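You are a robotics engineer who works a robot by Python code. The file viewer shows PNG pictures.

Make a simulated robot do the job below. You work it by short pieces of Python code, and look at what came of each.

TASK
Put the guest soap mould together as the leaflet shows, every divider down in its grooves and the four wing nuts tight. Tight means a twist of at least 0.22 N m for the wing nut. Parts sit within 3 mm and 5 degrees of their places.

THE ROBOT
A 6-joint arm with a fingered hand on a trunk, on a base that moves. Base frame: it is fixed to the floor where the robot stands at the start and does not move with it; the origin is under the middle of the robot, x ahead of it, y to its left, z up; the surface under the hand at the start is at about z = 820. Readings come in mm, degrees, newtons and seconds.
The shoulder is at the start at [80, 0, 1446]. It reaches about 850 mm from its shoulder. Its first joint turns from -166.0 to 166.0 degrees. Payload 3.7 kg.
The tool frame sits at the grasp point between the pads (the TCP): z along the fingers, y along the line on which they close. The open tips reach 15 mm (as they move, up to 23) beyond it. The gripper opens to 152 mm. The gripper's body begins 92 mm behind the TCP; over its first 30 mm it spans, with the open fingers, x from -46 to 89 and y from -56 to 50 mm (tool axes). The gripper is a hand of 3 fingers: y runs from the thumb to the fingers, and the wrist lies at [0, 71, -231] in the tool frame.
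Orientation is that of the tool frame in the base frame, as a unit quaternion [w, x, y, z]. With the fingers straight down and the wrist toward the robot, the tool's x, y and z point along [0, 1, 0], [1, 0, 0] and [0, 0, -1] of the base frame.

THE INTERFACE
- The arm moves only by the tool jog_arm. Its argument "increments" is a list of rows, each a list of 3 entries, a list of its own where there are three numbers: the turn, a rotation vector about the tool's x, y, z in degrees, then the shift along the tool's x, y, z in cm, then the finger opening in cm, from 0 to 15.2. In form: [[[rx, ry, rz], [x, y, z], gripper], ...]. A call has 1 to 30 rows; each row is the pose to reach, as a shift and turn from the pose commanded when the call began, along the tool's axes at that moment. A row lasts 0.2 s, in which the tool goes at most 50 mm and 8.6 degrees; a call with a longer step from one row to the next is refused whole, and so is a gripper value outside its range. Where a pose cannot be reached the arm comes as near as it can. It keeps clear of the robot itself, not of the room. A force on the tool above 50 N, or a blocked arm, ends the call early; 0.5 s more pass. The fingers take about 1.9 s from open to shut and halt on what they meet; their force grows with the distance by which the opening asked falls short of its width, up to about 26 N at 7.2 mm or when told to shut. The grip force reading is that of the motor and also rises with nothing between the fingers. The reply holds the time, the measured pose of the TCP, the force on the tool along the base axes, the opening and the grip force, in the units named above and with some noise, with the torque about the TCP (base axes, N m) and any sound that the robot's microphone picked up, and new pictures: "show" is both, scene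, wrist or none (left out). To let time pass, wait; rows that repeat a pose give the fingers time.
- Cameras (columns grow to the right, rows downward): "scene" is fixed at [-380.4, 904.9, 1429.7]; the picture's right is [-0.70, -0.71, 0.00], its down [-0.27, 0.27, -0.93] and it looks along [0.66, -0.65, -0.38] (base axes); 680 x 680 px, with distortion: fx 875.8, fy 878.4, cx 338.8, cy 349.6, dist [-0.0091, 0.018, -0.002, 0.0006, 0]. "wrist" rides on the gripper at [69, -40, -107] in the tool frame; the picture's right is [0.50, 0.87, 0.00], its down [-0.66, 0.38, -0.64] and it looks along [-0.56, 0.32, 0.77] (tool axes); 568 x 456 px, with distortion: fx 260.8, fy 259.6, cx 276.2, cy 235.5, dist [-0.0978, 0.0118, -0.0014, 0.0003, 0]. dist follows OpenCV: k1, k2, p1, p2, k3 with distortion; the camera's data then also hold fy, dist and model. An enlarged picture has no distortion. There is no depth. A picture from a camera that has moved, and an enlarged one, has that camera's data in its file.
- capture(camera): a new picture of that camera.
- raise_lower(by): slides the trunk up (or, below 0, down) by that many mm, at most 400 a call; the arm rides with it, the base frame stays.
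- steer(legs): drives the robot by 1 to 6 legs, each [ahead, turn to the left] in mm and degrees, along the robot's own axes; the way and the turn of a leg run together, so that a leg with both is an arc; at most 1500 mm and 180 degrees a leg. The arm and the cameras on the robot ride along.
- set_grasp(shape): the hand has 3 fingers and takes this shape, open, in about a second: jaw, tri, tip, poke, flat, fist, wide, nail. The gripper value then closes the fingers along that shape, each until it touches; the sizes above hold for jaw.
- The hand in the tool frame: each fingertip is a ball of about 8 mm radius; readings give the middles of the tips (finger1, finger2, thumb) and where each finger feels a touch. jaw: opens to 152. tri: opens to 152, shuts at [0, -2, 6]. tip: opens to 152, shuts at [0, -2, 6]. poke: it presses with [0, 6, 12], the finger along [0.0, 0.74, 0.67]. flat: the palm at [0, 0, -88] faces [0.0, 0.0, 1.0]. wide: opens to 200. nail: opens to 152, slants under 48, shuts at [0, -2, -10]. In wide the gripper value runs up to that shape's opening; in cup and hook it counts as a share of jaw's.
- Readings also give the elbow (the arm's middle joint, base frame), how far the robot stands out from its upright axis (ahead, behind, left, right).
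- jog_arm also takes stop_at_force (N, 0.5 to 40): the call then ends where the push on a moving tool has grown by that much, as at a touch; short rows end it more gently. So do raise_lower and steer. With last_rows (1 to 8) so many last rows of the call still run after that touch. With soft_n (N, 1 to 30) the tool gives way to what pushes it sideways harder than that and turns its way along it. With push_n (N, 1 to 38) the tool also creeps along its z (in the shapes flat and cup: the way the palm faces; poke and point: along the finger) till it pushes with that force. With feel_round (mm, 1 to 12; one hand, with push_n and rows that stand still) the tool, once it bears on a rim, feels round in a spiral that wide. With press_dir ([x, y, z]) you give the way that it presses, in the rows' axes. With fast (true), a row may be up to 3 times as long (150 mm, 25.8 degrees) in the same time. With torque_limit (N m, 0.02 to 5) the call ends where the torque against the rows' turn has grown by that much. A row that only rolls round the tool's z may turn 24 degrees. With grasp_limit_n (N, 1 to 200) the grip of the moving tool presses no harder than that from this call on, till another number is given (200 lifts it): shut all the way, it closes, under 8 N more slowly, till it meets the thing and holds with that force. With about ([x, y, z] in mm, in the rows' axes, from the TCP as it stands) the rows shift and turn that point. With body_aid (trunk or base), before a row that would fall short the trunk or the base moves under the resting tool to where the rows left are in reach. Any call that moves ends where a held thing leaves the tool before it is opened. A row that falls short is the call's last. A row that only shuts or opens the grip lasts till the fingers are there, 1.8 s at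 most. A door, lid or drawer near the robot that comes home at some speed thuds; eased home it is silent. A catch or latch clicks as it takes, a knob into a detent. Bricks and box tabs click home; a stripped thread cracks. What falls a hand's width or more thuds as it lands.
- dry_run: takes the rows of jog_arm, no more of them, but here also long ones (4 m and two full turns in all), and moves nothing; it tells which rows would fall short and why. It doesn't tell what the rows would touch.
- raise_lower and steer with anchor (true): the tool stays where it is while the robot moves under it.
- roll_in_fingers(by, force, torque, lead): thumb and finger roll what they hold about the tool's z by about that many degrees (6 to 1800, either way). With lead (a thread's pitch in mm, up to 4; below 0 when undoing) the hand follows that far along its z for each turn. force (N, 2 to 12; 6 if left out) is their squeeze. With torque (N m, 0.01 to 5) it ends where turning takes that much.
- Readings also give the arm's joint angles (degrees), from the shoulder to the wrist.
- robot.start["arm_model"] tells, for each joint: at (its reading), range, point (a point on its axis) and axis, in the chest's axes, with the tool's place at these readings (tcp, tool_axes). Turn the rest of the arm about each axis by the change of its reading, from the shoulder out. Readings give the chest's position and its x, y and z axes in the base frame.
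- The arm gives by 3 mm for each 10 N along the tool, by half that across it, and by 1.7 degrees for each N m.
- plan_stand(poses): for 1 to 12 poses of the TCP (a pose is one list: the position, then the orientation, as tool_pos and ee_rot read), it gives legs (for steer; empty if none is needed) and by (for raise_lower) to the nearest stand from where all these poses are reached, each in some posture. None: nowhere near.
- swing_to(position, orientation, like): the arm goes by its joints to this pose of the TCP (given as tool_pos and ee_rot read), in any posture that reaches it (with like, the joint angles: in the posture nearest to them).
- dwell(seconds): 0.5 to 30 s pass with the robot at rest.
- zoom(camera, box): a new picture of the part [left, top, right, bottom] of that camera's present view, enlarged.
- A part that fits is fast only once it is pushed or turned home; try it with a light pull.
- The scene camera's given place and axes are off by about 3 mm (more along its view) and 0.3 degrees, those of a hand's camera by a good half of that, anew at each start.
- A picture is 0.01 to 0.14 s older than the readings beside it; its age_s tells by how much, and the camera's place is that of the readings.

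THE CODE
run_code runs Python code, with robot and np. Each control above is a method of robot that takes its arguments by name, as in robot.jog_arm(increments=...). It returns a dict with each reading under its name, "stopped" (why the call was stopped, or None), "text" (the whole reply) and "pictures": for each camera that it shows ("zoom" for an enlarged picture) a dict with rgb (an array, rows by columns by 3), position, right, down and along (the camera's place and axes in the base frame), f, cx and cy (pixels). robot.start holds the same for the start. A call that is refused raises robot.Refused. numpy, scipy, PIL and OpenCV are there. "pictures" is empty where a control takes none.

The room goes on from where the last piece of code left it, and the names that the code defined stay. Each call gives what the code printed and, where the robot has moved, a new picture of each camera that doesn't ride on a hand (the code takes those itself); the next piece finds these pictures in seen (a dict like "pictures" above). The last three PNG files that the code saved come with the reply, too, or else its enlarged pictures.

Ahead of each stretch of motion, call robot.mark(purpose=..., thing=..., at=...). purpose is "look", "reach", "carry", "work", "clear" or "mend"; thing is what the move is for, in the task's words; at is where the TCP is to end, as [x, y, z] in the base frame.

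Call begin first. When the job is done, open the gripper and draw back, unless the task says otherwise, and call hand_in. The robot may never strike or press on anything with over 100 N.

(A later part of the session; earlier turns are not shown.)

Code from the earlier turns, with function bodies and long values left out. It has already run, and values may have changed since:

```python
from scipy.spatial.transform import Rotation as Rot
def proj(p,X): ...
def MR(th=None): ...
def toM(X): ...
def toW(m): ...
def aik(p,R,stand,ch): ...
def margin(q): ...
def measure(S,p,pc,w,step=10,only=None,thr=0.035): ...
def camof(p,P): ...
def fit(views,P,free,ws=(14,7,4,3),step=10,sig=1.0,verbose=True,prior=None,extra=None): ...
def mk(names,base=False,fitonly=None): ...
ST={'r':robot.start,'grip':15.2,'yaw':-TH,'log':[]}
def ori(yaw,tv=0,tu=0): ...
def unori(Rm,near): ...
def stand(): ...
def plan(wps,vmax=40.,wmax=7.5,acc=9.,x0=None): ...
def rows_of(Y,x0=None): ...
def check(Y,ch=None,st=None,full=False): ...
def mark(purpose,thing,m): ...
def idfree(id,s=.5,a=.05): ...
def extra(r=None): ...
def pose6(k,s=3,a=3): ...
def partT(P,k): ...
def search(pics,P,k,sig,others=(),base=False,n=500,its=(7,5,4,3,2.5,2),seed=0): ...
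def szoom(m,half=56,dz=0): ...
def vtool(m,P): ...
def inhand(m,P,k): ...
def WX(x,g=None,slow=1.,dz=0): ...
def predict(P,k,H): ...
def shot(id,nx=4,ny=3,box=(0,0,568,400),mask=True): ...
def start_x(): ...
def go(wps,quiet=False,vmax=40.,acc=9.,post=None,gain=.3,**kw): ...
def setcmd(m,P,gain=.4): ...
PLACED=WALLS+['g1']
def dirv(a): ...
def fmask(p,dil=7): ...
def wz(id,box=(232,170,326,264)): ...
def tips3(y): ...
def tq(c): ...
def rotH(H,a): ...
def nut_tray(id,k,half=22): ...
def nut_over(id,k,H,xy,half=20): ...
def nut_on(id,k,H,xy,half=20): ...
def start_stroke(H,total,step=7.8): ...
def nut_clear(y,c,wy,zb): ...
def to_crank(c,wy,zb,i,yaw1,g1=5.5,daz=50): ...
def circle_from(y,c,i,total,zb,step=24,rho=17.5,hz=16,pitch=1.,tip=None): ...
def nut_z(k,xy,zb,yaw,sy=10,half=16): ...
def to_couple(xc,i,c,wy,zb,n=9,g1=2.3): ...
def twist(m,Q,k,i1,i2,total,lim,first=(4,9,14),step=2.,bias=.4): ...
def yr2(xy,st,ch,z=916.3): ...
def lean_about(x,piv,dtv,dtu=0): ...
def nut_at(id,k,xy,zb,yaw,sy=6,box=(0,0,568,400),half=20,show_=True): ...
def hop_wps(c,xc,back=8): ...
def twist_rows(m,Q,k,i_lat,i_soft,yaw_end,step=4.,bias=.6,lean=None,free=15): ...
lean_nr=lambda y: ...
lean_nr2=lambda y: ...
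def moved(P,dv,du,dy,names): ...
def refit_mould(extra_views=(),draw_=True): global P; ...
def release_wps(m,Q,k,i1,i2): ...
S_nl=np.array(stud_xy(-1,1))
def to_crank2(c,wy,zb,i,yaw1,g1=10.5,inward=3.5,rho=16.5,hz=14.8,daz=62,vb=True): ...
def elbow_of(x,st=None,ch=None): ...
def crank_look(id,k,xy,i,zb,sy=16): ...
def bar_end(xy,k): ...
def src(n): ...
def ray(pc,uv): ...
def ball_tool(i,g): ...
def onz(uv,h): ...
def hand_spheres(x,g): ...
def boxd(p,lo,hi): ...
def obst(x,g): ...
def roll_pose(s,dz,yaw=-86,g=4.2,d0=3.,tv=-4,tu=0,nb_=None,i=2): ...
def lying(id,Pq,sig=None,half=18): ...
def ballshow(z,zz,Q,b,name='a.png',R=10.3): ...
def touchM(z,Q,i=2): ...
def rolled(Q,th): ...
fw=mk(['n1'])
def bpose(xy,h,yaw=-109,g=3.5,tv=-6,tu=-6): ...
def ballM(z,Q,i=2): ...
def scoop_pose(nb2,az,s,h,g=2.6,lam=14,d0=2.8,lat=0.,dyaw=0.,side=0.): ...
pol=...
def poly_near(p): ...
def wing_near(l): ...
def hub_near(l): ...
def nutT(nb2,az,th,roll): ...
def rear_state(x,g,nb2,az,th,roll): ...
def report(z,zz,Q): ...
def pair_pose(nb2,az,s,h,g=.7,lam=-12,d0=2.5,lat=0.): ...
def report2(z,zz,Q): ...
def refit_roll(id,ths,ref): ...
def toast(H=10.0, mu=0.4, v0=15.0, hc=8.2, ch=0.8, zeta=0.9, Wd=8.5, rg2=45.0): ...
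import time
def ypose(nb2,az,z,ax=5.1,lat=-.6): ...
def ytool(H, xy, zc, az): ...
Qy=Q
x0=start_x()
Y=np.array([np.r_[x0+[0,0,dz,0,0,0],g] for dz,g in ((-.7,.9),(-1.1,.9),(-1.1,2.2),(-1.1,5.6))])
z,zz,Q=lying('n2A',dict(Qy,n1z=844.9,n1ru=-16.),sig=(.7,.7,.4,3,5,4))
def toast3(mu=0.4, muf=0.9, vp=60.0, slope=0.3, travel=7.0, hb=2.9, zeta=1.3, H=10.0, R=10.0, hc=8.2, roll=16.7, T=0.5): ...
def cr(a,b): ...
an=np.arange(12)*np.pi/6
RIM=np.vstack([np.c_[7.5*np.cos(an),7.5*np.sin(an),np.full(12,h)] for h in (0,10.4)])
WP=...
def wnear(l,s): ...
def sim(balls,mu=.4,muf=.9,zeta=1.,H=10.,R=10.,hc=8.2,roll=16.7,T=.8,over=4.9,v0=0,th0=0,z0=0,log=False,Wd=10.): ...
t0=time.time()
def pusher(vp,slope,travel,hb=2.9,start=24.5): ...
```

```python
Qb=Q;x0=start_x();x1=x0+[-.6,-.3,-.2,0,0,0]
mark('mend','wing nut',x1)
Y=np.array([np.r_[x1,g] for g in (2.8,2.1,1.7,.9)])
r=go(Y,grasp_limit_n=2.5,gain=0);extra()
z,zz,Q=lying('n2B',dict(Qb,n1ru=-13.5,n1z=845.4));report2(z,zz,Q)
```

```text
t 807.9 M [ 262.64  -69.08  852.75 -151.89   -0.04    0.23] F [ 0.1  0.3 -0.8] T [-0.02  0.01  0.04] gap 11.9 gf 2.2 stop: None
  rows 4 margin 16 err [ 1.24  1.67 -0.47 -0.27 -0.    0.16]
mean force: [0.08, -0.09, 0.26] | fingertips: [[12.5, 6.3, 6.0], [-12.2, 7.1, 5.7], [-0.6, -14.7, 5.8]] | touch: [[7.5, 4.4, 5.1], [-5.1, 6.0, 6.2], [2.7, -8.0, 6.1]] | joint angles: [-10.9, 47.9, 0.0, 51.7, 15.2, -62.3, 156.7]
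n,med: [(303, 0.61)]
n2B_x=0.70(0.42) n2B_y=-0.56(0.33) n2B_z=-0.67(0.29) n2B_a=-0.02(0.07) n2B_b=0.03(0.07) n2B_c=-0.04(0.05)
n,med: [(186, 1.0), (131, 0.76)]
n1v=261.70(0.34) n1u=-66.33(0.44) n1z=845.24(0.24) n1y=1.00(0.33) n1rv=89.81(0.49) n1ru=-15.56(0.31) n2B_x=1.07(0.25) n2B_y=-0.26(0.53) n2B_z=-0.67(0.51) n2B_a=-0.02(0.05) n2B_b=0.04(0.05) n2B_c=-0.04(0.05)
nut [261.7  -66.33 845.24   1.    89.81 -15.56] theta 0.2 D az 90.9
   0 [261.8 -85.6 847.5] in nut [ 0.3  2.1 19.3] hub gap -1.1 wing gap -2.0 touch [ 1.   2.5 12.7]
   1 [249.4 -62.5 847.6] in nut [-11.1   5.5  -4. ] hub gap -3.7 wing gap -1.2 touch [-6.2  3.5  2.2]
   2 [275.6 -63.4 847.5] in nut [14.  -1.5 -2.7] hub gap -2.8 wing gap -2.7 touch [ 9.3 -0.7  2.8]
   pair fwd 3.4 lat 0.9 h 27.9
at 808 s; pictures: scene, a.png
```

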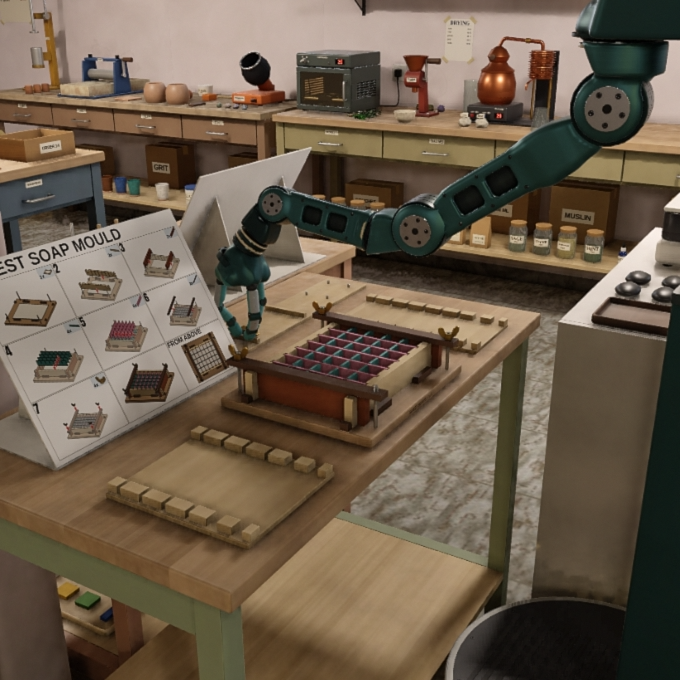

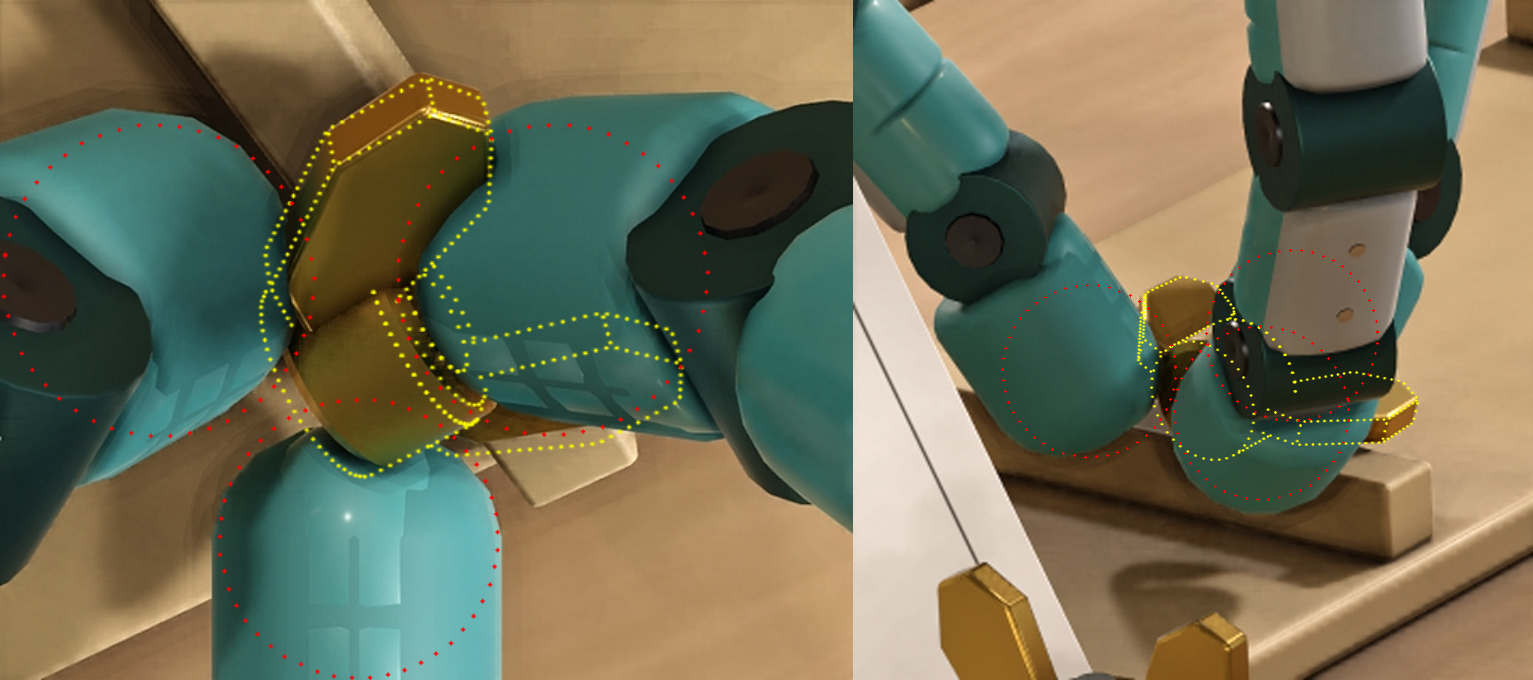

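```python
Q=fit([(z,fw),(zz,fw)],dict(Q,n1u=Q['n1u']-1.2,n1v=Q['n1v']+.6,n1y=2.),pose6('n1',1,4),ws=(8,5,3),step=4,verbose=2);HY=inhand(z,Q,'n1');Qy=Q
x0=start_x();dv=251-Q['n1v'];du=-66.3-Q['n1u']
Y=np.array([np.r_[x0+[dv*k,du*k,dz,0,0,0],.9] for k,dz in ((.08,1.5),(.5,2.5),(.92,1.6),(1,.3),(1,-.2))])
mark('mend','wing nut',Y[-1])
r=go(Y,gain=0);extra()
z,zz,Q=lying('n2C',predict(Qy,'n1',HY));report2(z,zz,Q)
```

```text
n,med: [(239, 0.42), (140, 1.43)]
n1v=261.28(0.08) n1u=-67.39(0.06) n1z=845.33(0.10) n1y=4.07(0.27) n1rv=91.07(0.48) n1ru=-17.29(0.24)
t 809.2 M [ 251.59  -68.32  854.15 -151.82    0.04    0.22] F [-0.8 -0.6  0. ] T [ 0.01  0.03 -0.04] gap 11.5 gf 3.0 stop: None
  rows 5 margin 15 err [ 0.48  1.33  1.14 -0.21  0.07  0.16]
fingertips: [[12.5, 6.3, 6.0], [-12.2, 7.1, 5.7], [-0.6, -14.7, 5.8]] | touch: [[7.0, 3.9, 5.6], [-5.1, 4.7, 7.1], [1.6, -6.9, 6.8]] | joint angles: [-11.1, 45.2, 0.0, 57.5, 14.7, -65.2, 157.7]
n,med: [(337, 0.55)]
n2C_x=0.79(0.40) n2C_y=-0.76(0.31) n2C_z=-0.44(0.28) n2C_a=0.03(0.07) n2C_b=0.04(0.07) n2C_c=-0.03(0.05)
n,med: [(179, 1.01), (128, 0.46)]
n1v=249.85(0.33) n1u=-65.91(0.44) n1z=846.01(0.24) n1y=3.43(0.36) n1rv=90.53(0.48) n1ru=-15.26(0.27) n2C_x=1.54(0.24) n2C_y=-0.49(0.53) n2C_z=0.17(0.51) n2C_a=0.02(0.05) n2C_b=0.05(0.05) n2C_c=-0.03(0.05)
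nut [249.85 -65.91 846.01   3.43  90.53 -15.26] theta -0.5 D az 93.6
   0 [250.3 -85.1 848. ] in nut [-0.2  2.3 19.2] hub gap -1.2 wing gap -1.9 touch [ 0.8  2.  12. ]
   1 [237.9 -62.1 848.1] in nut [-10.7   5.   -4.6] hub gap -3.6 wing gap -1.0 touch [-5.2  2.   1.3]
   2 [264.  -62.9 848.1] in nut [14.4 -1.8 -2.2] hub gap -2.7 wing gap -3.0 touch [ 7.8 -1.2  2.6]
   pair fwd 3.4 lat 1.3 h 28.5
at 809 s; pictures: scene, a.png
```

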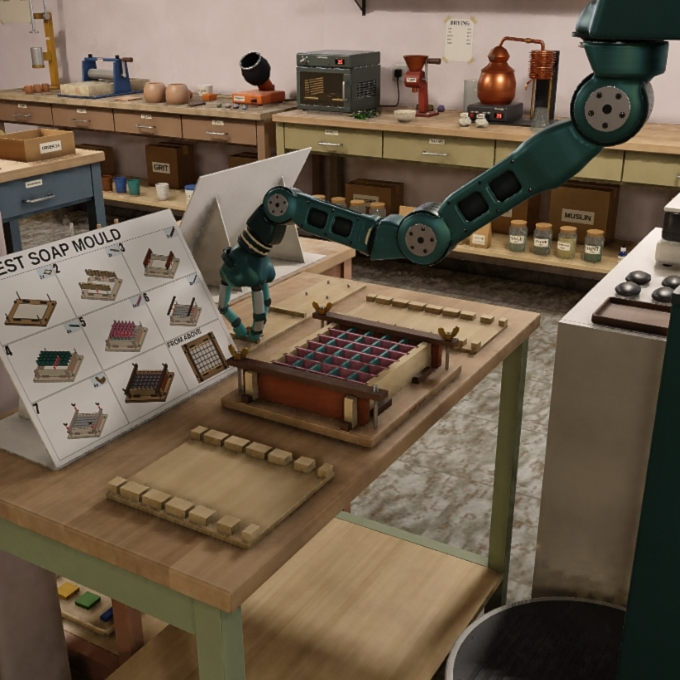

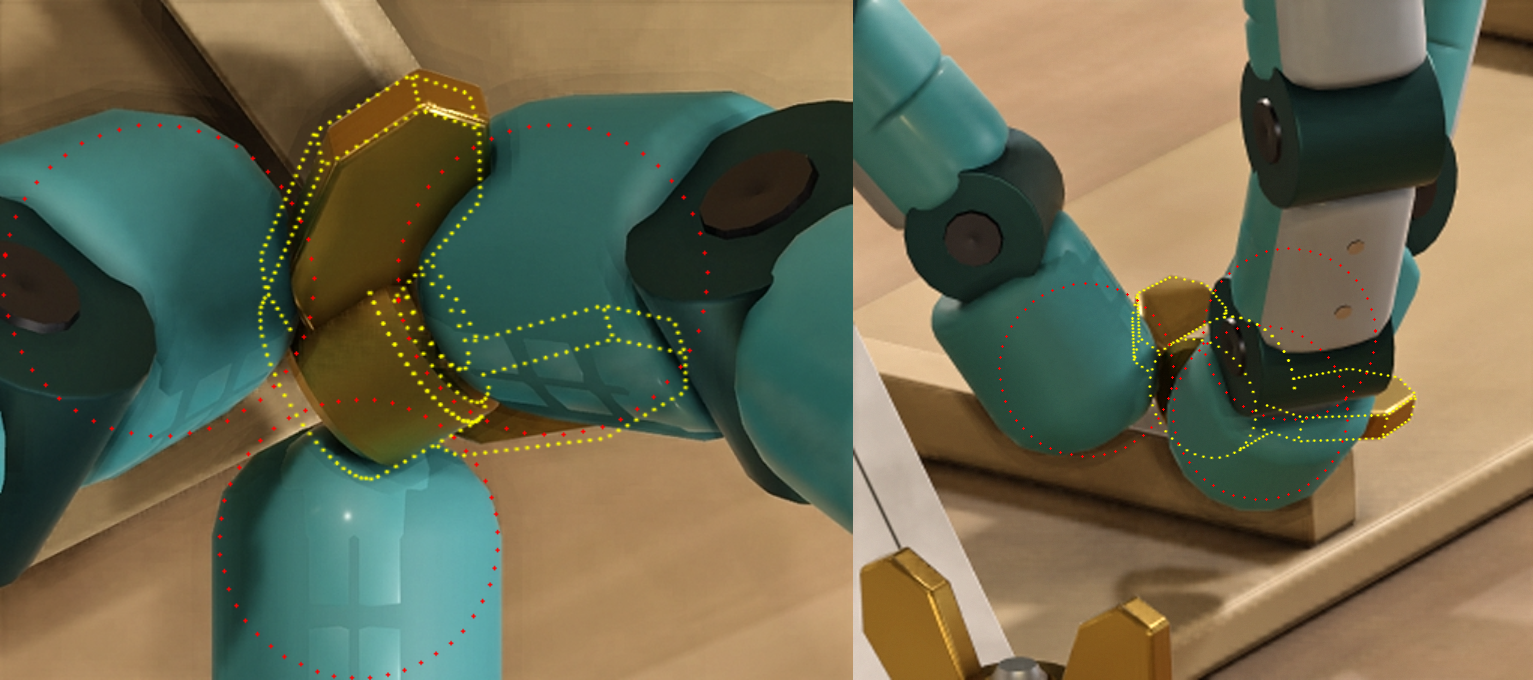

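```python
Qy=Q;x0=start_x()
Y=np.array([np.r_[x0+[.4,0,dz,0,0,0],g] for dz,g in ((-.7,.9),(-1.0,.9),(-1.0,2.2),(-1.0,5.8))])
mark('mend','wing nut',Y[-1])
r=go(Y,gain=0);extra()
z,zz,Q=lying('n2D',dict(Qy,n1z=844.9,n1ru=-20.,n1u=-67.),sig=(1,1,.4,3,5,6));report2(z,zz,Q);setcmd(z,Q,0)
```

```text
t 811.5 M [ 252.07  -68.57  852.73 -151.85    0.01    0.23] F [ 0.1 -0.1  0. ] T [ 0.02  0.   -0.02] gap 56.2 gf 0.0 stop: None
  rows 4 margin 15 err [ 0.55  1.08  0.72 -0.24  0.05  0.17]
mean force: [-0.14, 0.02, -0.09] | fingertips: [[32.0, 19.1, 6.3], [-31.6, 18.8, 6.0], [0.4, -36.7, 6.2]] | joint angles: [-11.1, 45.2, 0.0, 57.2, 14.7, -64.9, 157.7]
n,med: [(322, 0.53)]
n2D_x=0.72(0.42) n2D_y=-0.18(0.38) n2D_z=0.10(0.36) n2D_a=-0.01(0.07) n2D_b=0.05(0.07) n2D_c=-0.03(0.06)
n,med: [(548, 0.45), (248, 0.64)]
n1v=249.69(0.33) n1u=-66.62(0.43) n1z=845.04(0.21) n1y=4.55(0.18) n1rv=90.15(0.28) n1ru=-19.87(0.19) n2D_x=0.95(0.23) n2D_y=0.07(0.52) n2D_z=-0.64(0.37) n2D_a=-0.01(0.05) n2D_b=0.06(0.05) n2D_c=-0.03(0.05)
nut [249.69 -66.62 845.04   4.55  90.15 -19.87] theta -0.1 D az 94.6
   0 [ 250.3 -109.4  847.5] in nut [-1.8  3.4 42.7] hub gap 22.3 wing gap 13.8 touch None
   1 [217.9 -48.9 847.8] in nut [-27.6  12.8 -20.2] hub gap 20.6 wing gap 21.2 touch None
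   2 [286.4 -51.1 847.8] in nut [ 36.5 -10.3 -12.6] hub gap 22.9 wing gap 21.1 touch None
   pair fwd 16.4 lat 3.8 h 28.2
visual tool [ 251.78  -69.68  853.29 -151.79   -0.01    0.22] minus fused [-0.29 -1.1   0.55  0.07 -0.02 -0.01] minus chain [ 0.27 -0.02  1.27 -0.17  0.02  0.15]
at 812 s; pictures: scene, a.png
```

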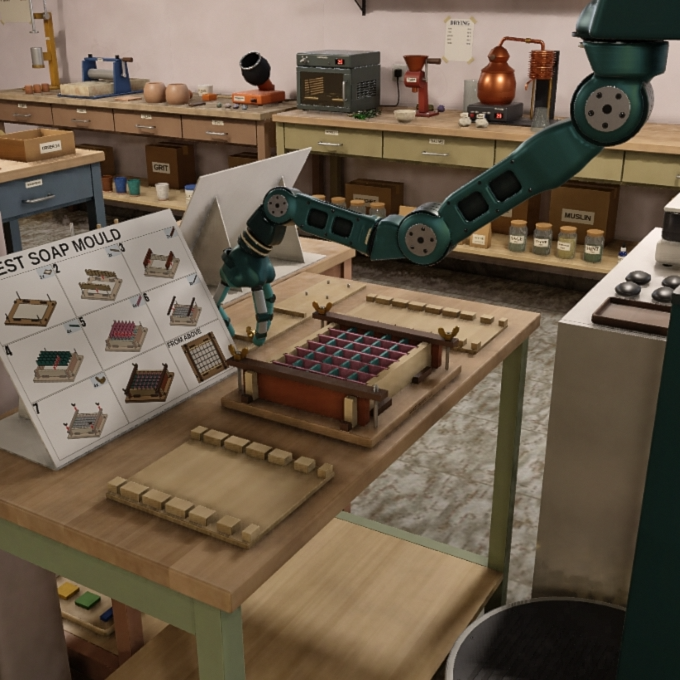

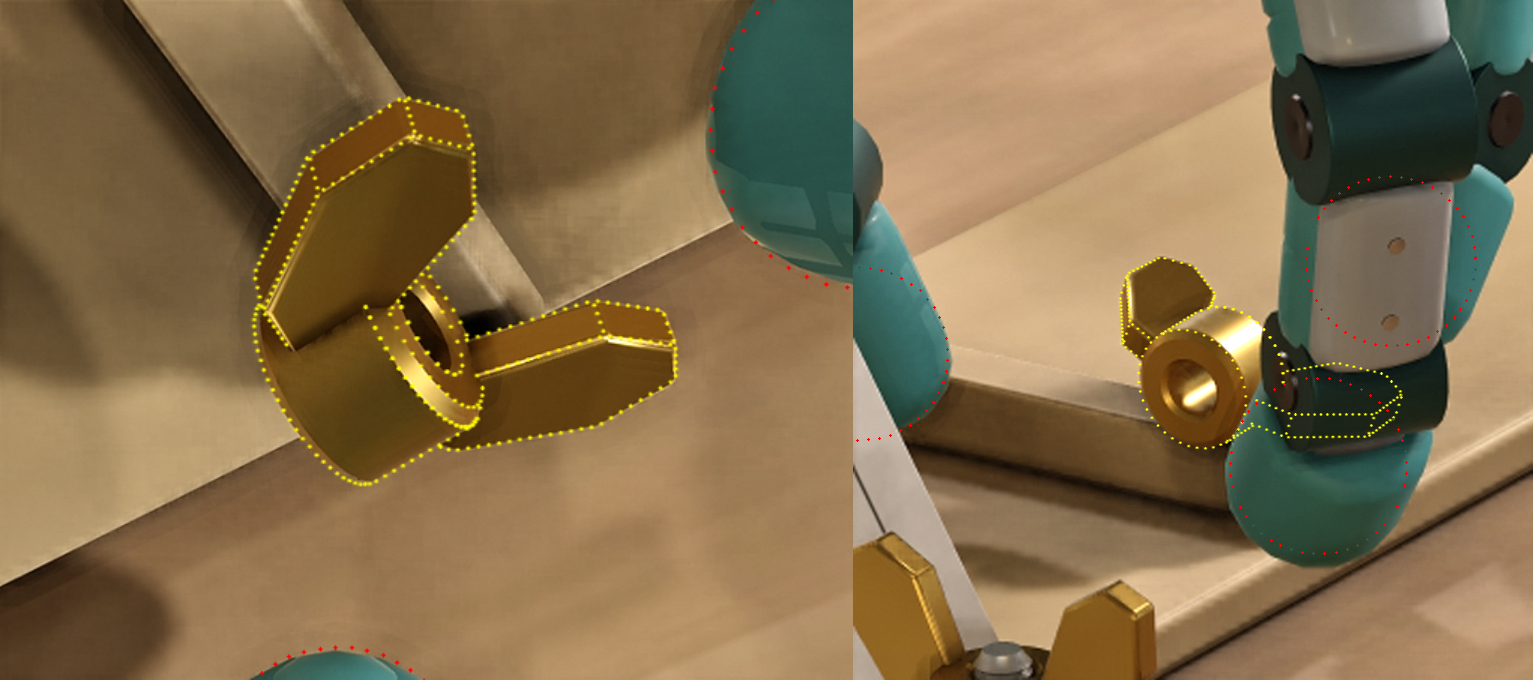

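```python
Qb=Q
def pinch_pose(Q,g=4.28,hn=16.8,pitch=0.):
    Rk,tk=partT(Q,'n1');Rm=MR().T@Rk;t=toM(tk)
    # tool axes: chord (finger2 -> thumb) along nut x, tool z along -nut y
    ch_=ball_tool(2,g)-ball_tool(1,g);ch_/=np.linalg.norm(ch_);A=np.c_[ch_,np.cross([0,0,1.],ch_),[0,0,1.]]
    zt=-Rm[:,1];B=np.c_[Rm[:,0],np.cross(zt,Rm[:,0]),zt];R=Rot.from_rotvec(np.radians(pitch)*Rm[:,0]).as_matrix()@B@A.T
    return np.r_[t+Rm@[0,0,hn]-R@(ball_tool(2,g)+ball_tool(1,g))/2,unori(R,-150)]
def gaps(x,g,Q):
    Rk,tk=partT(Q,'n1');o=[]
    for i in range(3):
        l=Rk.T@(toW(x[:3]+ori(*x[3:6])@ball_tool(i,g))-tk);o.append((l.round(1).tolist(),round(min(np.linalg.norm(wing_near(l)-l),np.linalg.norm(hub_near(l)-l))-10,1)))
    return o
xp=pinch_pose(Qb);print(xp.round(1));print(gaps(xp,4.28,Qb));print(gaps(xp,5.6,Qb));print({k:round(a) for k,a in obst(xp,4.28).items()},{k:round(a) for k,a in obst(xp,5.6).items()})
setcmd(z,Q,.8);x0=start_x()
mid=x0*.55+xp*.45;mid[3:]=x0[3:]*.3+xp[3:]*.7;mid[0]=x0[0]*.3+xp[0]*.7;mid[2]=xp[2]+2
wps=[WX(mid,5.8),WX(xp,5.5,slow=.4)]
Y=plan(wps,x0=x0);check(Y)
for y in Y: o=obst(y[:6],y[6]);k=min(o,key=o.get);print(y.round(1),k,round(o[k]),[a[1] for a in gaps(y[:6],y[6],Qb)])
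print(robot.dry_run(increments=rows_of(Y,x0))['text'].split('\n')[0],elbow_of(xp))
```

```text
[ 250.5  -99.5  849.9 -145.4   19.8    1.7]
[([-0.0, 0.0, 64.8], np.float64(34.7)), ([-27.7, 0.0, 16.8], np.float64(-0.3)), ([27.7, -0.0, 16.8], np.float64(-0.3))]
[([-0.0, 0.0, 71.4], np.float64(41.0)), ([-33.4, 0.0, 13.5], np.float64(5.3)), ([33.4, -0.0, 13.5], np.float64(5.3))]
{'batten': 3, 'tray': 2, 'table': 5, 'base': 46, 'wall': 67, 'bar': 42, 'nut': 35, 'leaf': 75} {'batten': 8, 'tray': 6, 'table': 3, 'base': 43, 'wall': 64, 'bar': 41, 'nut': 35, 'leaf': 73}
visual tool [ 251.78  -69.68  853.29 -151.79   -0.01    0.22] minus fused [-0.29 -1.1   0.55  0.07 -0.02 -0.01] minus chain [ 0.27 -0.02  1.27 -0.17  0.02  0.15]
8 rows; min margin 15.0 at row 0; max joint step 5
[ 251.7  -69.9  853.  -151.4    0.9    0.2    5.8] tray 9 [np.float64(14.1), np.float64(20.3), np.float64(21.3)]
[ 251.5  -70.8  853.  -150.7    3.1    0.4    5.8] tray 9 [np.float64(15.1), np.float64(19.6), np.float64(20.9)]
[ 251.3  -73.5  852.8 -149.6    6.7    0.7    5.8] tray 9 [np.float64(17.7), np.float64(17.4), np.float64(19.5)]
[ 251.1  -78.7  852.3 -148.2   11.     1.     5.8] tray 9 [np.float64(22.5), np.float64(13.9), np.float64(16.5)]
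[ 250.9  -83.5  851.9 -147.2   14.1    1.3    5.8] table 8 [np.float64(26.7), np.float64(11.4), np.float64(13.7)]
[ 250.7  -89.4  851.2 -146.4   16.7    1.5    5.7] table 6 [np.float64(31.8), np.float64(8.0), np.float64(9.7)]
[ 250.6  -96.3  850.3 -145.7   18.9    1.7    5.6] table 4 [np.float64(37.7), np.float64(5.1), np.float64(5.9)]
[ 250.5  -99.5  849.9 -145.4   19.8    1.7    5.5] table 3 [np.float64(40.5), np.float64(4.9), np.float64(4.9)]
every row is in reach (array([-140.74, -160.63,  994.76]), array([ 117.93, -146.12, 1045.82]))
at 812 s; pictures: scene
```

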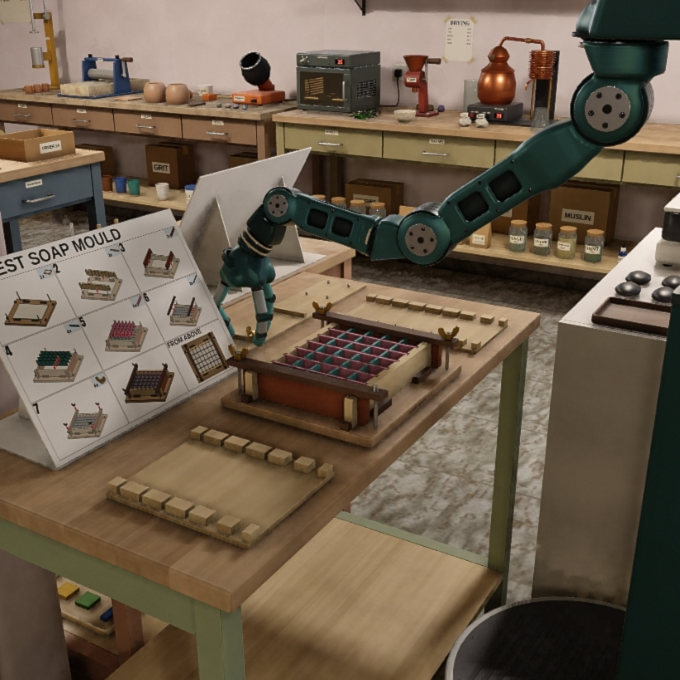

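```python
xp=pinch_pose(dict(Qb,n1ru=-18.5));xp[2]+=.6
mid=x0*.55+xp*.45;mid[3:]=x0[3:]*.3+xp[3:]*.7;mid[0]=x0[0]*.3+xp[0]*.7;mid[2]=xp[2]+2
wps=[WX(mid,5.8),WX(xp,5.3,slow=.4)]
mark('mend','wing nut',xp)
r=go(wps,stop_at_force=4);extra()
z,zz,Q=lying('n2E',Qb);report2(z,zz,Q);setcmd(z,Q,0);print(gaps(ST['vis'],4.28,Q),pinch_pose(Q).round(1))
```

```text
t 813.6 M [ 249.83  -98.37  849.88 -145.76   18.26    1.52] F [ 0.3 -0.3  0.5] T [-0.03  0.01 -0.01] gap 52.3 gf 0.0 stop: None
  rows 7 margin 15 err [-0.82  1.1  -0.7  -0.33 -0.16 -0.1 ]
fingertips: [[29.6, 18.4, 5.8], [-29.6, 16.9, 6.0], [-0.4, -33.8, 5.3]] | joint angles: [-7.1, 29.8, 0.0, 78.9, 23.5, -56.8, 142.4]
n,med: [(91, 0.9)]
n2E_x=0.40(0.41) n2E_y=-0.34(0.48) n2E_z=-0.01(0.57) n2E_a=0.03(0.08) n2E_b=0.01(0.09) n2E_c=-0.01(0.08)
n,med: [(585, 0.49), (419, 0.68)]
n1v=249.63(0.33) n1u=-66.51(0.43) n1z=845.06(0.21) n1y=4.63(0.15) n1rv=90.09(0.23) n1ru=-19.95(0.17) n2E_x=0.72(0.31) n2E_y=-0.38(0.50) n2E_z=-0.57(0.28) n2E_a=0.03(0.05) n2E_b=0.01(0.05) n2E_c=-0.01(0.05)
nut [249.63 -66.51 845.06   4.63  90.09 -19.95] theta -0.1 D az 94.7
   0 [ 254.4 -136.4  844.6] in nut [-1.  0. 70.] hub gap 49.6 wing gap 39.4 touch None
   1 [219.8 -83.1 834.6] in nut [-32.8   0.8  14.2] hub gap 15.6 wing gap 4.6 touch None
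   2 [280.6 -78.6 854.9] in nut [31.5 -1.  14.6] hub gap 14.3 wing gap 3.4 touch None
   pair fwd -14.4 lat -0.6 h 25.2
visual tool [ 250.07  -99.36  850.1  -145.74   18.29    1.51] minus fused [ 0.25 -0.99  0.22  0.01  0.02 -0.02] minus chain [-0.33 -0.22 -0.27 -0.22 -0.09 -0.09]
[([-0.7, 0.3, 64.8], np.float64(34.4)), ([-28.1, 1.0, 16.6], np.float64(0.1)), ([27.3, -0.5, 17.0], np.float64(-0.7))] [ 250.5  -99.4  850.  -145.4   19.9    1.7]
at 814 s; pictures: scene, a.png
```

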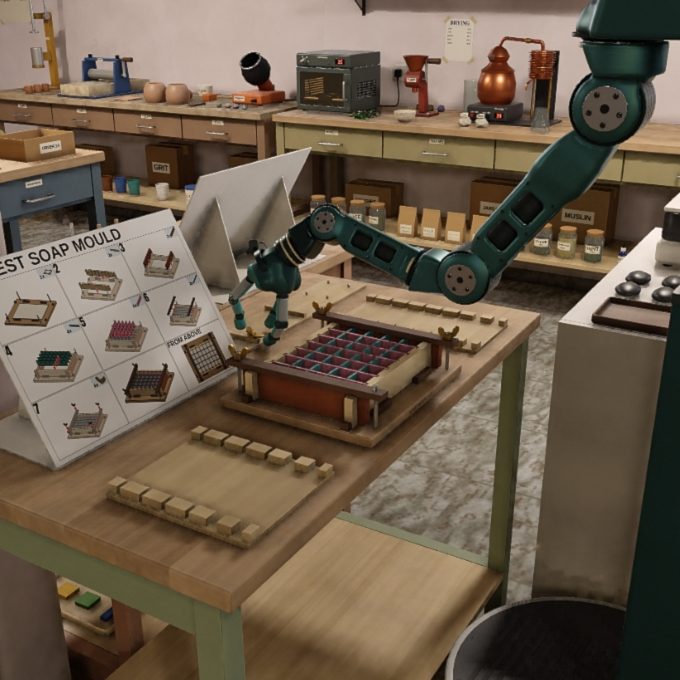

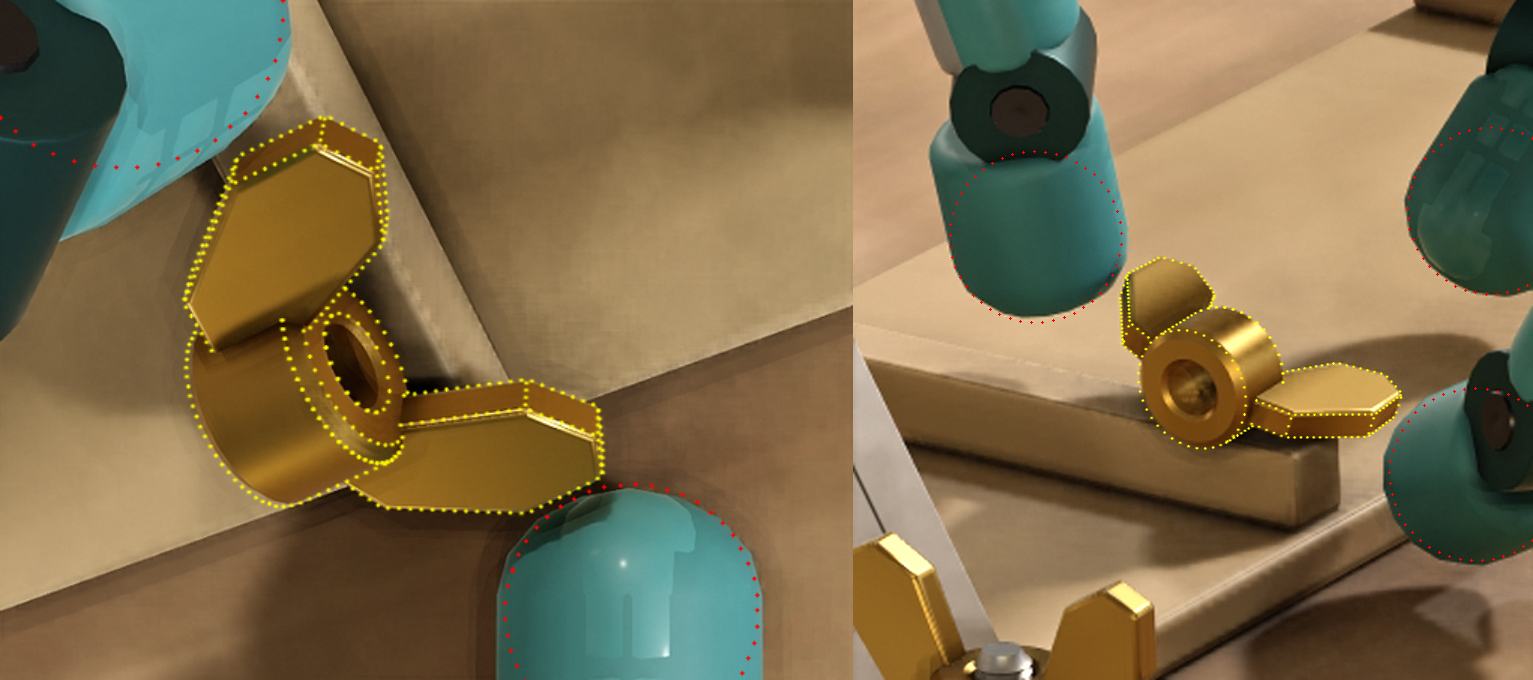

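```python
Qb=Q;x0=start_x();x1=x0+[.4,0,0,0,0,0]
mark('mend','wing nut',x1)
Y=np.array([np.r_[x1,g] for g in (4.9,4.55,3.6)])
r=go(Y,grasp_limit_n=2.5,gain=0);extra()
def ballM(z,Q,i=2):
    p,R=vtool(z,Q);t=np.array(ST['r']['fingertips'][i],float);t[:2]*=1+2.3/np.linalg.norm(t[:2]);t[2]=5.5;return toM(p+R@t)
z,zz,Q=lying('n2F',Qb,sig=(.5,.5,.4,2,4,3));report2(z,zz,Q)
```

```text
t 815.4 M [ 251.23  -98.31  849.91 -145.76   18.27    1.54] F [0.4 0.2 0.1] T [ 0.01 -0.02  0.02] gap 39.6 gf 2.9 stop: None
  rows 3 margin 30 err [ 0.42  0.83 -0.46 -0.24 -0.11 -0.05]
mean force: [-0.18, -0.05, 0.06] | fingertips: [[19.3, 11.4, 5.5], [-24.0, 14.9, 6.0], [-0.8, -28.1, 6.0]] | touch: [-, [-21.3, 7.9, 5.6], [-2.3, -23.2, 5.7]] | joint angles: [-7.1, 30.1, 0.0, 78.4, 23.6, -56.6, 142.3]
n,med: [(84, 0.62)]
n2F_x=0.17(0.41) n2F_y=-0.43(0.47) n2F_z=0.18(0.59) n2F_a=0.04(0.08) n2F_b=0.01(0.09) n2F_c=0.01(0.07)
n,med: [(471, 0.41), (321, 0.69)]
n1v=249.84(0.33) n1u=-67.07(0.43) n1z=845.84(0.21) n1y=6.21(0.18) n1rv=93.67(0.26) n1ru=-18.60(0.22) n2F_x=0.50(0.31) n2F_y=-0.23(0.50) n2F_z=-0.24(0.36) n2F_a=0.04(0.05) n2F_b=0.01(0.05) n2F_c=0.00(0.05)
nut [249.84 -67.07 845.84   6.21  93.67 -18.6 ] theta -3.5 D az 97.4
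   0 [ 254.7 -123.5  844.5] in nut [-1.6  2.8 56.5] hub gap 36.1 wing gap 26.4 touch None
   1 [226.5 -86.3 836.2] in nut [-27.    0.   16.6] hub gap 10.5 wing gap -1.0 touch [-17.6  -0.1  16.9]
   2 [276.4 -81.1 852.9] in nut [25.8 -0.2 16.9] hub gap 9.5 wing gap -2.1 touch [18.8 -0.2 19. ]
   pair fwd -16.7 lat -0.5 h 25.0
at 815 s; pictures: scene, a.png
```

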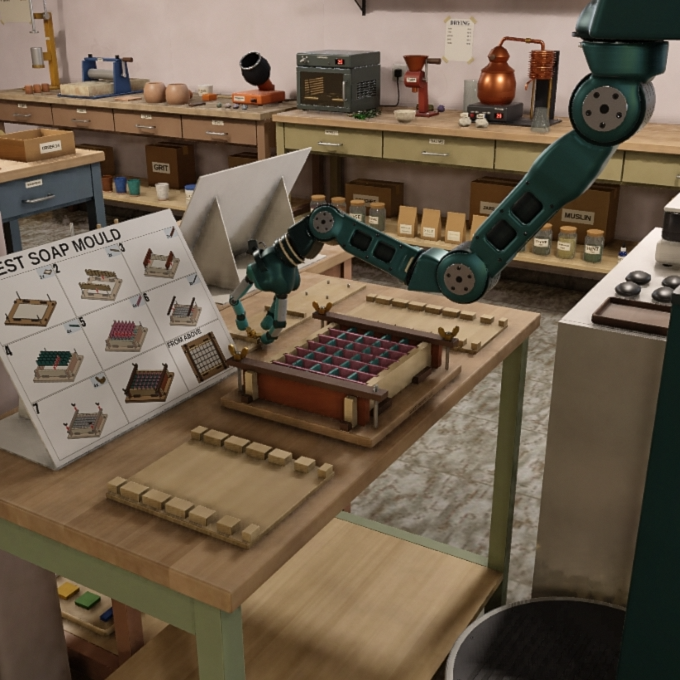

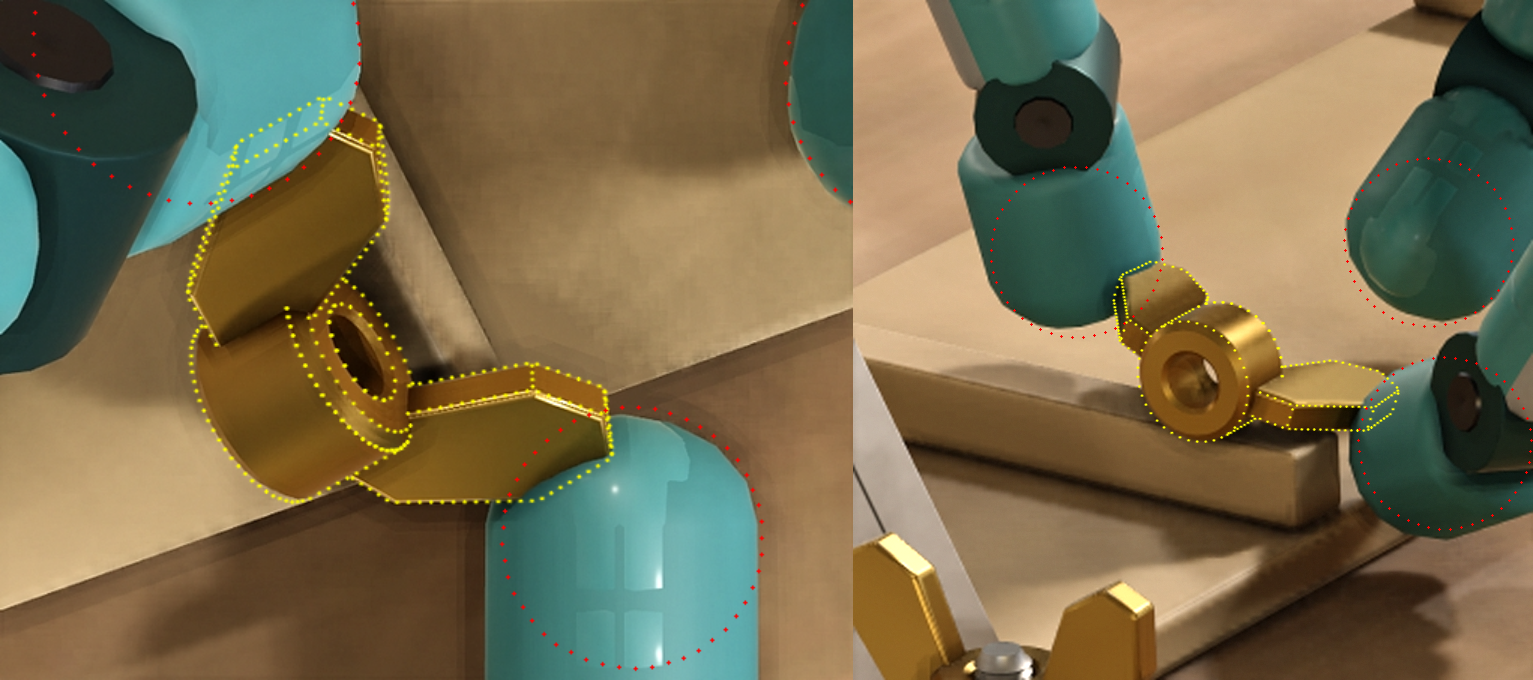

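```python
Qp=Q;HP=inhand(z,Q,'n1');setcmd(z,Q,.7);x0=start_x()
p,R=vtool(z,Q);PM=R.T@(toW((ballM(z,Q,1)+ballM(z,Q,2))/2)-p);print(PM)
def hang_pose(pos,az=90,lam=0.,side=0.):
    D=dirv(az);w=np.array([D[1],-D[0]]);R=Rot.from_rotvec(np.radians(side)*np.r_[D,0]).as_matrix()@Rot.from_rotvec(np.radians(lam)*np.r_[w,0]).as_matrix()@ori(az-240)
    return np.r_[np.array(pos,float)-R@PM,unori(R,az-240)]
xh=hang_pose((262,-100,862),90,-8)
wps=[WX(x0+[0,-1,9,0,0,0],slow=.3),WX(xh,slow=.5)]
Y=plan(wps,x0=x0,acc=6);check(Y)
for y in Y: o=obst(y[:6],4.1);k=min(o,key=o.get);print(y.round(1),k,round(o[k]))
mark('mend','wing nut',xh)
r=go(wps,acc=6);extra()
def swing_fit(id,H,ths=(-5,10,25,40,55,70,85,100)):
    m=fmask(shot(id,4,3,(0,0,568,400)),15);Pt=predict(Qp,'n1',H)
    Pt=fit([(m,mk(PLACED,True))],Pt,idfree(id,.8,.1),ws=(8,4,3),verbose=False)
    Rk,tk=partT(Pt,'n1');Rm=MR().T@Rk;c_=toM(tk)+Rm@[0,0,17.5]
    cc=proj(camof(m,Pt),toW(c_))[0]/(m['rgb'].shape[1]/568);z=wz(id,(int(cc[0])-70,int(cc[1])-56,int(cc[0])+70,int(cc[1])+56));zz=fmask(szoom(c_-[0,0,5],20),9);res=[]
    for th in ths:
        R2=Rot.from_rotvec(-np.radians(th)*Rm[:,0]).as_matrix()@Rm;t=c_-R2@[0,0,17.5];y,ru,rv=Rot.from_matrix(R2).as_euler('ZYX',degrees=True)
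        Qa=search([z],dict(Pt,n1v=t[0],n1u=t[1],n1z=t[2],n1y=y,n1rv=rv,n1ru=ru),'n1',(.7,1.2,1.2,2,6,2),n=120,its=(7,5,3))
        Qa=fit([(z,fw),(zz,fw)],Qa,pose6('n1',1,4),ws=(8,5,3),step=5,verbose=False);sc=0
        for p in (z,zz):
            S,fl=fw(Qa);rows,uv,b_=measure(S,p,camof(p,Qa),1.5,4,fl);sc+=len(rows)
        res.append((sc,Qa))
    res.sort(key=lambda a:-a[0]);print([a[0] for a in res])
    Qa=fit([(z,fw),(zz,fw)],res[0][1],pose6('n1',1,4)|idfree(id,.7,.05),ws=(5,4,3),step=4,verbose=False);return z,zz,Qa
z,zz,Q=swing_fit('n2G',HP);report2(z,zz,Q)
```

```text
visual tool [ 251.36  -98.96  849.91 -145.76   18.29    1.51] minus fused [ 0.14 -0.65  0.    0.    0.03 -0.03] minus chain [ 0.56  0.18 -0.46 -0.24 -0.08 -0.08]
[-13.41  -7.14   5.5 ]
10 rows; min margin 19.4 at row 9; max joint step 5
[ 251.2  -99.3  853.8 -145.6   18.3    1.6    3.6] batten 3
[ 251.4 -101.4  861.8 -145.7   18.     1.4    3.6] batten 7
[ 252.8 -104.   865.5 -146.2   15.8    0.2    3.6] batten 10
[ 254.5 -106.2  867.4 -146.9   12.9   -1.3    3.6] batten 13
[ 256.3 -108.2  868.5 -147.6   10.    -2.8    3.6] batten 15
[ 258.2 -110.1  869.1 -148.3    7.1   -4.3    3.6] batten 17
[ 259.9 -111.8  869.4 -149.     4.2   -5.8    3.6] batten 18
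[ 261.3 -113.1  869.5 -149.5    2.    -6.9    3.6] batten 20
[ 262.1 -113.9  869.6 -149.9    0.6   -7.7    3.6] batten 20
[ 262.5 -114.3  869.6 -150.     0.    -8.     3.6] batten 20
t 817.8 M [ 261.65 -113.23  869.88 -149.86    0.12   -7.96] F [ 0.1 -0.  -0.5] T [0.02 0.01 0.  ] gap 39.3 gf 2.5 stop: None
  rows 10 margin 20 err [-0.87  1.04  0.32  0.14  0.12  0.04]
fingertips: [[19.3, 11.4, 5.5], [-24.0, 14.9, 6.0], [-0.8, -28.1, 6.0]] | touch: [-, [-20.4, 7.3, 5.6], [-3.5, -23.0, 6.6]] | joint angles: [-9.5, 47.9, 0.0, 56.0, 9.6, -68.5, 152.6]
[581, 581, 392, 224, 206, 193, 188, 161]
nut [261.36 -83.53 859.31   2.08  81.83   0.12] theta 8.2 D az 92.1
   0 [ 261.9 -139.7  867.8] in nut [-1.5  0.4 56.8] hub gap 36.4 wing gap 26.6 touch None
   1 [ 235.1 -101.   862.2] in nut [-26.9   0.5  16.8] hub gap 10.4 wing gap -1.1 touch [-16.5   0.4  17.5]
   2 [287.9 -99.4 862.1] in nut [26.   0.5 17. ] hub gap 9.6 wing gap -2.0 touch [18.2 -0.6 18.2]
   pair fwd -16.7 lat -0.5 h 42.6
at 818 s; pictures: scene, a.png
```

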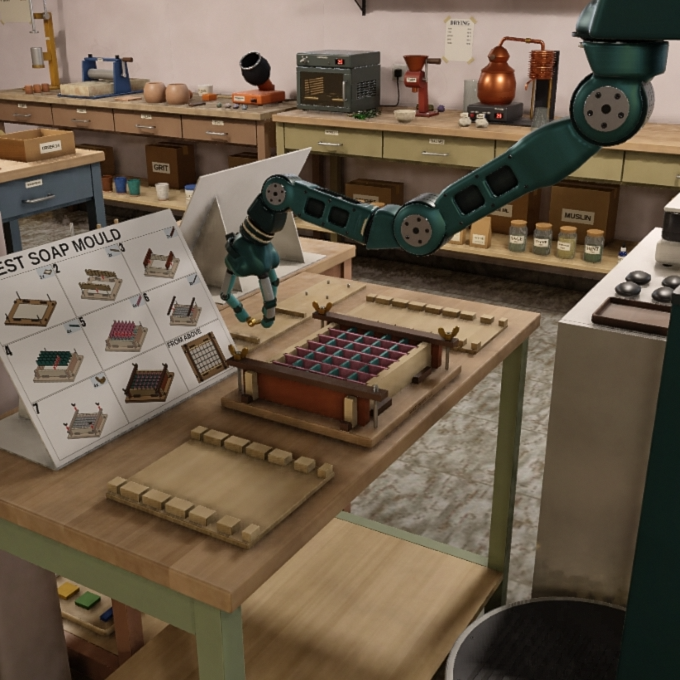

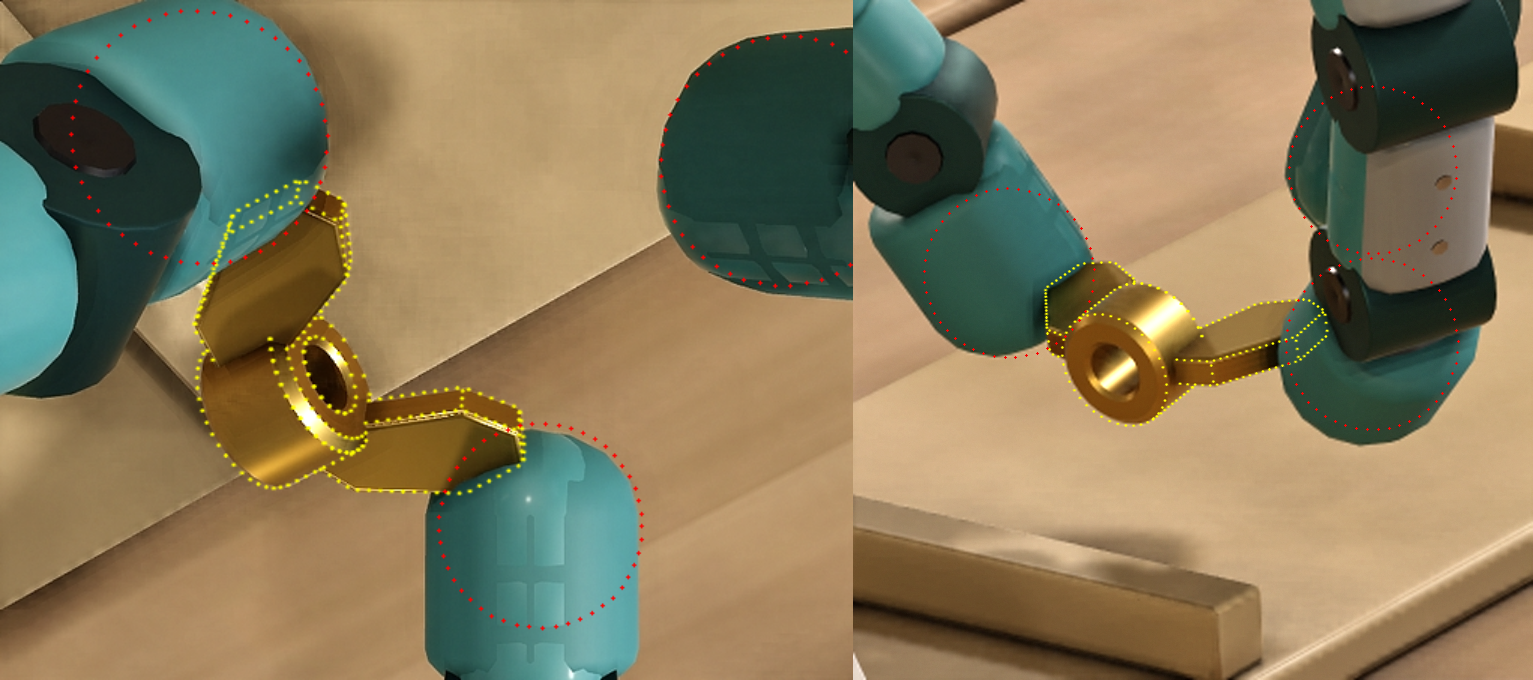

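```python
Qp=Q;HP=inhand(z,Q,'n1');st,ch=stand()
def arm_spheres(x,st,ch):
    R=ori(*x[3:6]);e,w=elbow_of(x,st,ch);a=x[:3]+R@np.array([0,18,-135.]);S=[np.r_[a+(w-a)*t,46] for t in np.linspace(0,1,5)]+[np.r_[w+(e-w)*t,42] for t in np.linspace(0,1,7)]+[np.r_[e,55]];return np.array(S)
def arm_clear(x,st,ch):
    S=arm_spheres(x,st,ch);p,R=S[:,:3],S[:,3];n=np.array([-.888,0,.46]);t=np.array([.46,0,.888]);q=p-np.array([197,18,820]);loc=np.c_[q@n,q[:,1],q@t]
    return min((boxd(p,(-142,-137,820),(142,150,918))-R).min(),(boxd(loc,(-150,0,0),(0,430,300))-R).min(),(p[:,2]-840-R).min())
print('tray route')
for pos in ((270,-130),(300,-130),(320,-130)):
  for az in (120,140,160,175):
    best=None
    x=hang_pose((*pos,827.6+19),az,-65)
    for c_ in range(1200,1480,20):
        q=aik(x[:3],ori(*x[3:]),st,c_)
        if q is None: continue
        m_=margin(q);cl=arm_clear(x,st,c_)
        if m_>4 and cl>15: best=(best[0] if best else c_,c_,q.round(0).tolist(),round(cl))
    o=obst(x,4.1);k=min(o,key=o.get);print(pos,az,best,k,round(o[k]))
print('stud route')
for az in (60,75,90,105,120,135,150):
    x=hang_pose((*S_nl,899+17),az,-88);out=[]
    for c_ in (1300,1390,1475):
        q=aik(x[:3],ori(*x[3:]),st,c_);out.append(None if q is None else (q.round(0).tolist(),round(margin(q)),round(arm_clear(x,st,c_))))
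    print(az,out)
```

```text
tray route
(270, -130) 120 None batten 3
(270, -130) 140 None batten 2
(270, -130) 160 None nut -4
(270, -130) 175 None bar 3
(300, -130) 120 None batten 3
(300, -130) 140 None batten 2
(300, -130) 160 None batten 2
(300, -130) 175 None batten 4
(320, -130) 120 None batten 3
(320, -130) 140 None batten 2
(320, -130) 160 None batten 2
(320, -130) 175 None batten 4
stud route
60 [None, None, None]
75 [None, None, None]
90 [None, None, None]
105 [None, None, None]
120 [([-88.0, 34.0, 49.0, -67.0, -105.0, 170.0], 2, 59), None, None]
135 [([-93.0, 23.0, 70.0, -70.0, -98.0, 158.0], 14, 59), ([-93.0, 30.0, 37.0, -68.0, -89.0, -178.0], -6, 59), None]
150 [([-97.0, 12.0, 86.0, -69.0, -90.0, 149.0], 23, 59), ([-97.0, 15.0, 62.0, -71.0, -82.0, 169.0], 3, 59), None]
at 818 s; pictures: none, as the robot has not moved
```

```python
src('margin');print([(j.get('name'),j['range']) if isinstance(j,dict) else j for j in (robot.start['arm_model']['joints'] if isinstance(robot.start['arm_model'],dict) and 'joints' in robot.start['arm_model'] else [])])
for pos in ((280,-130),):
  for lam in (-45,-62):
    for az in (90,120,150,180,210):
      x=hang_pose((*pos,827.6+19),az,lam);out=[]
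      for c_ in (1277,1400):
        q=aik(x[:3],ori(*x[3:]),st,c_);out.append(None if q is None else (q.round(0).tolist(),round(margin(q)),round(arm_clear(x,st,c_))))
      print(lam,az,out)
```

```text
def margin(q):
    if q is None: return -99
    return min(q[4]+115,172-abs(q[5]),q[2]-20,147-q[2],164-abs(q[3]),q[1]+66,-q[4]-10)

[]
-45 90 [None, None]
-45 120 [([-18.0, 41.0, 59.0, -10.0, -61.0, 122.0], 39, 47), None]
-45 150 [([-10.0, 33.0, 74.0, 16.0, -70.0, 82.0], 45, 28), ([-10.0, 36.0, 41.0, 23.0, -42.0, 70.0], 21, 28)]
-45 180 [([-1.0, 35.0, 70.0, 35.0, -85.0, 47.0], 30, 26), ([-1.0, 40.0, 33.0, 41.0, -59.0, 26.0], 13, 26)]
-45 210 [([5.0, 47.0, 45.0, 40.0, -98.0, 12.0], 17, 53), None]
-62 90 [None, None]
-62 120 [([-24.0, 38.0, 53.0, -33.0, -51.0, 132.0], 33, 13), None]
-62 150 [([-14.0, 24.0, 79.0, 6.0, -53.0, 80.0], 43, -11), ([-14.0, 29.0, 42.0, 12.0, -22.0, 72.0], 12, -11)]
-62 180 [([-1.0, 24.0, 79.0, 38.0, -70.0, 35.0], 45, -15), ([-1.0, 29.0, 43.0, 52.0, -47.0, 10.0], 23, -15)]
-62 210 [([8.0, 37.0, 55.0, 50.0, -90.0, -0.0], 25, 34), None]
at 818 s; pictures: none, as the robot has not moved
```

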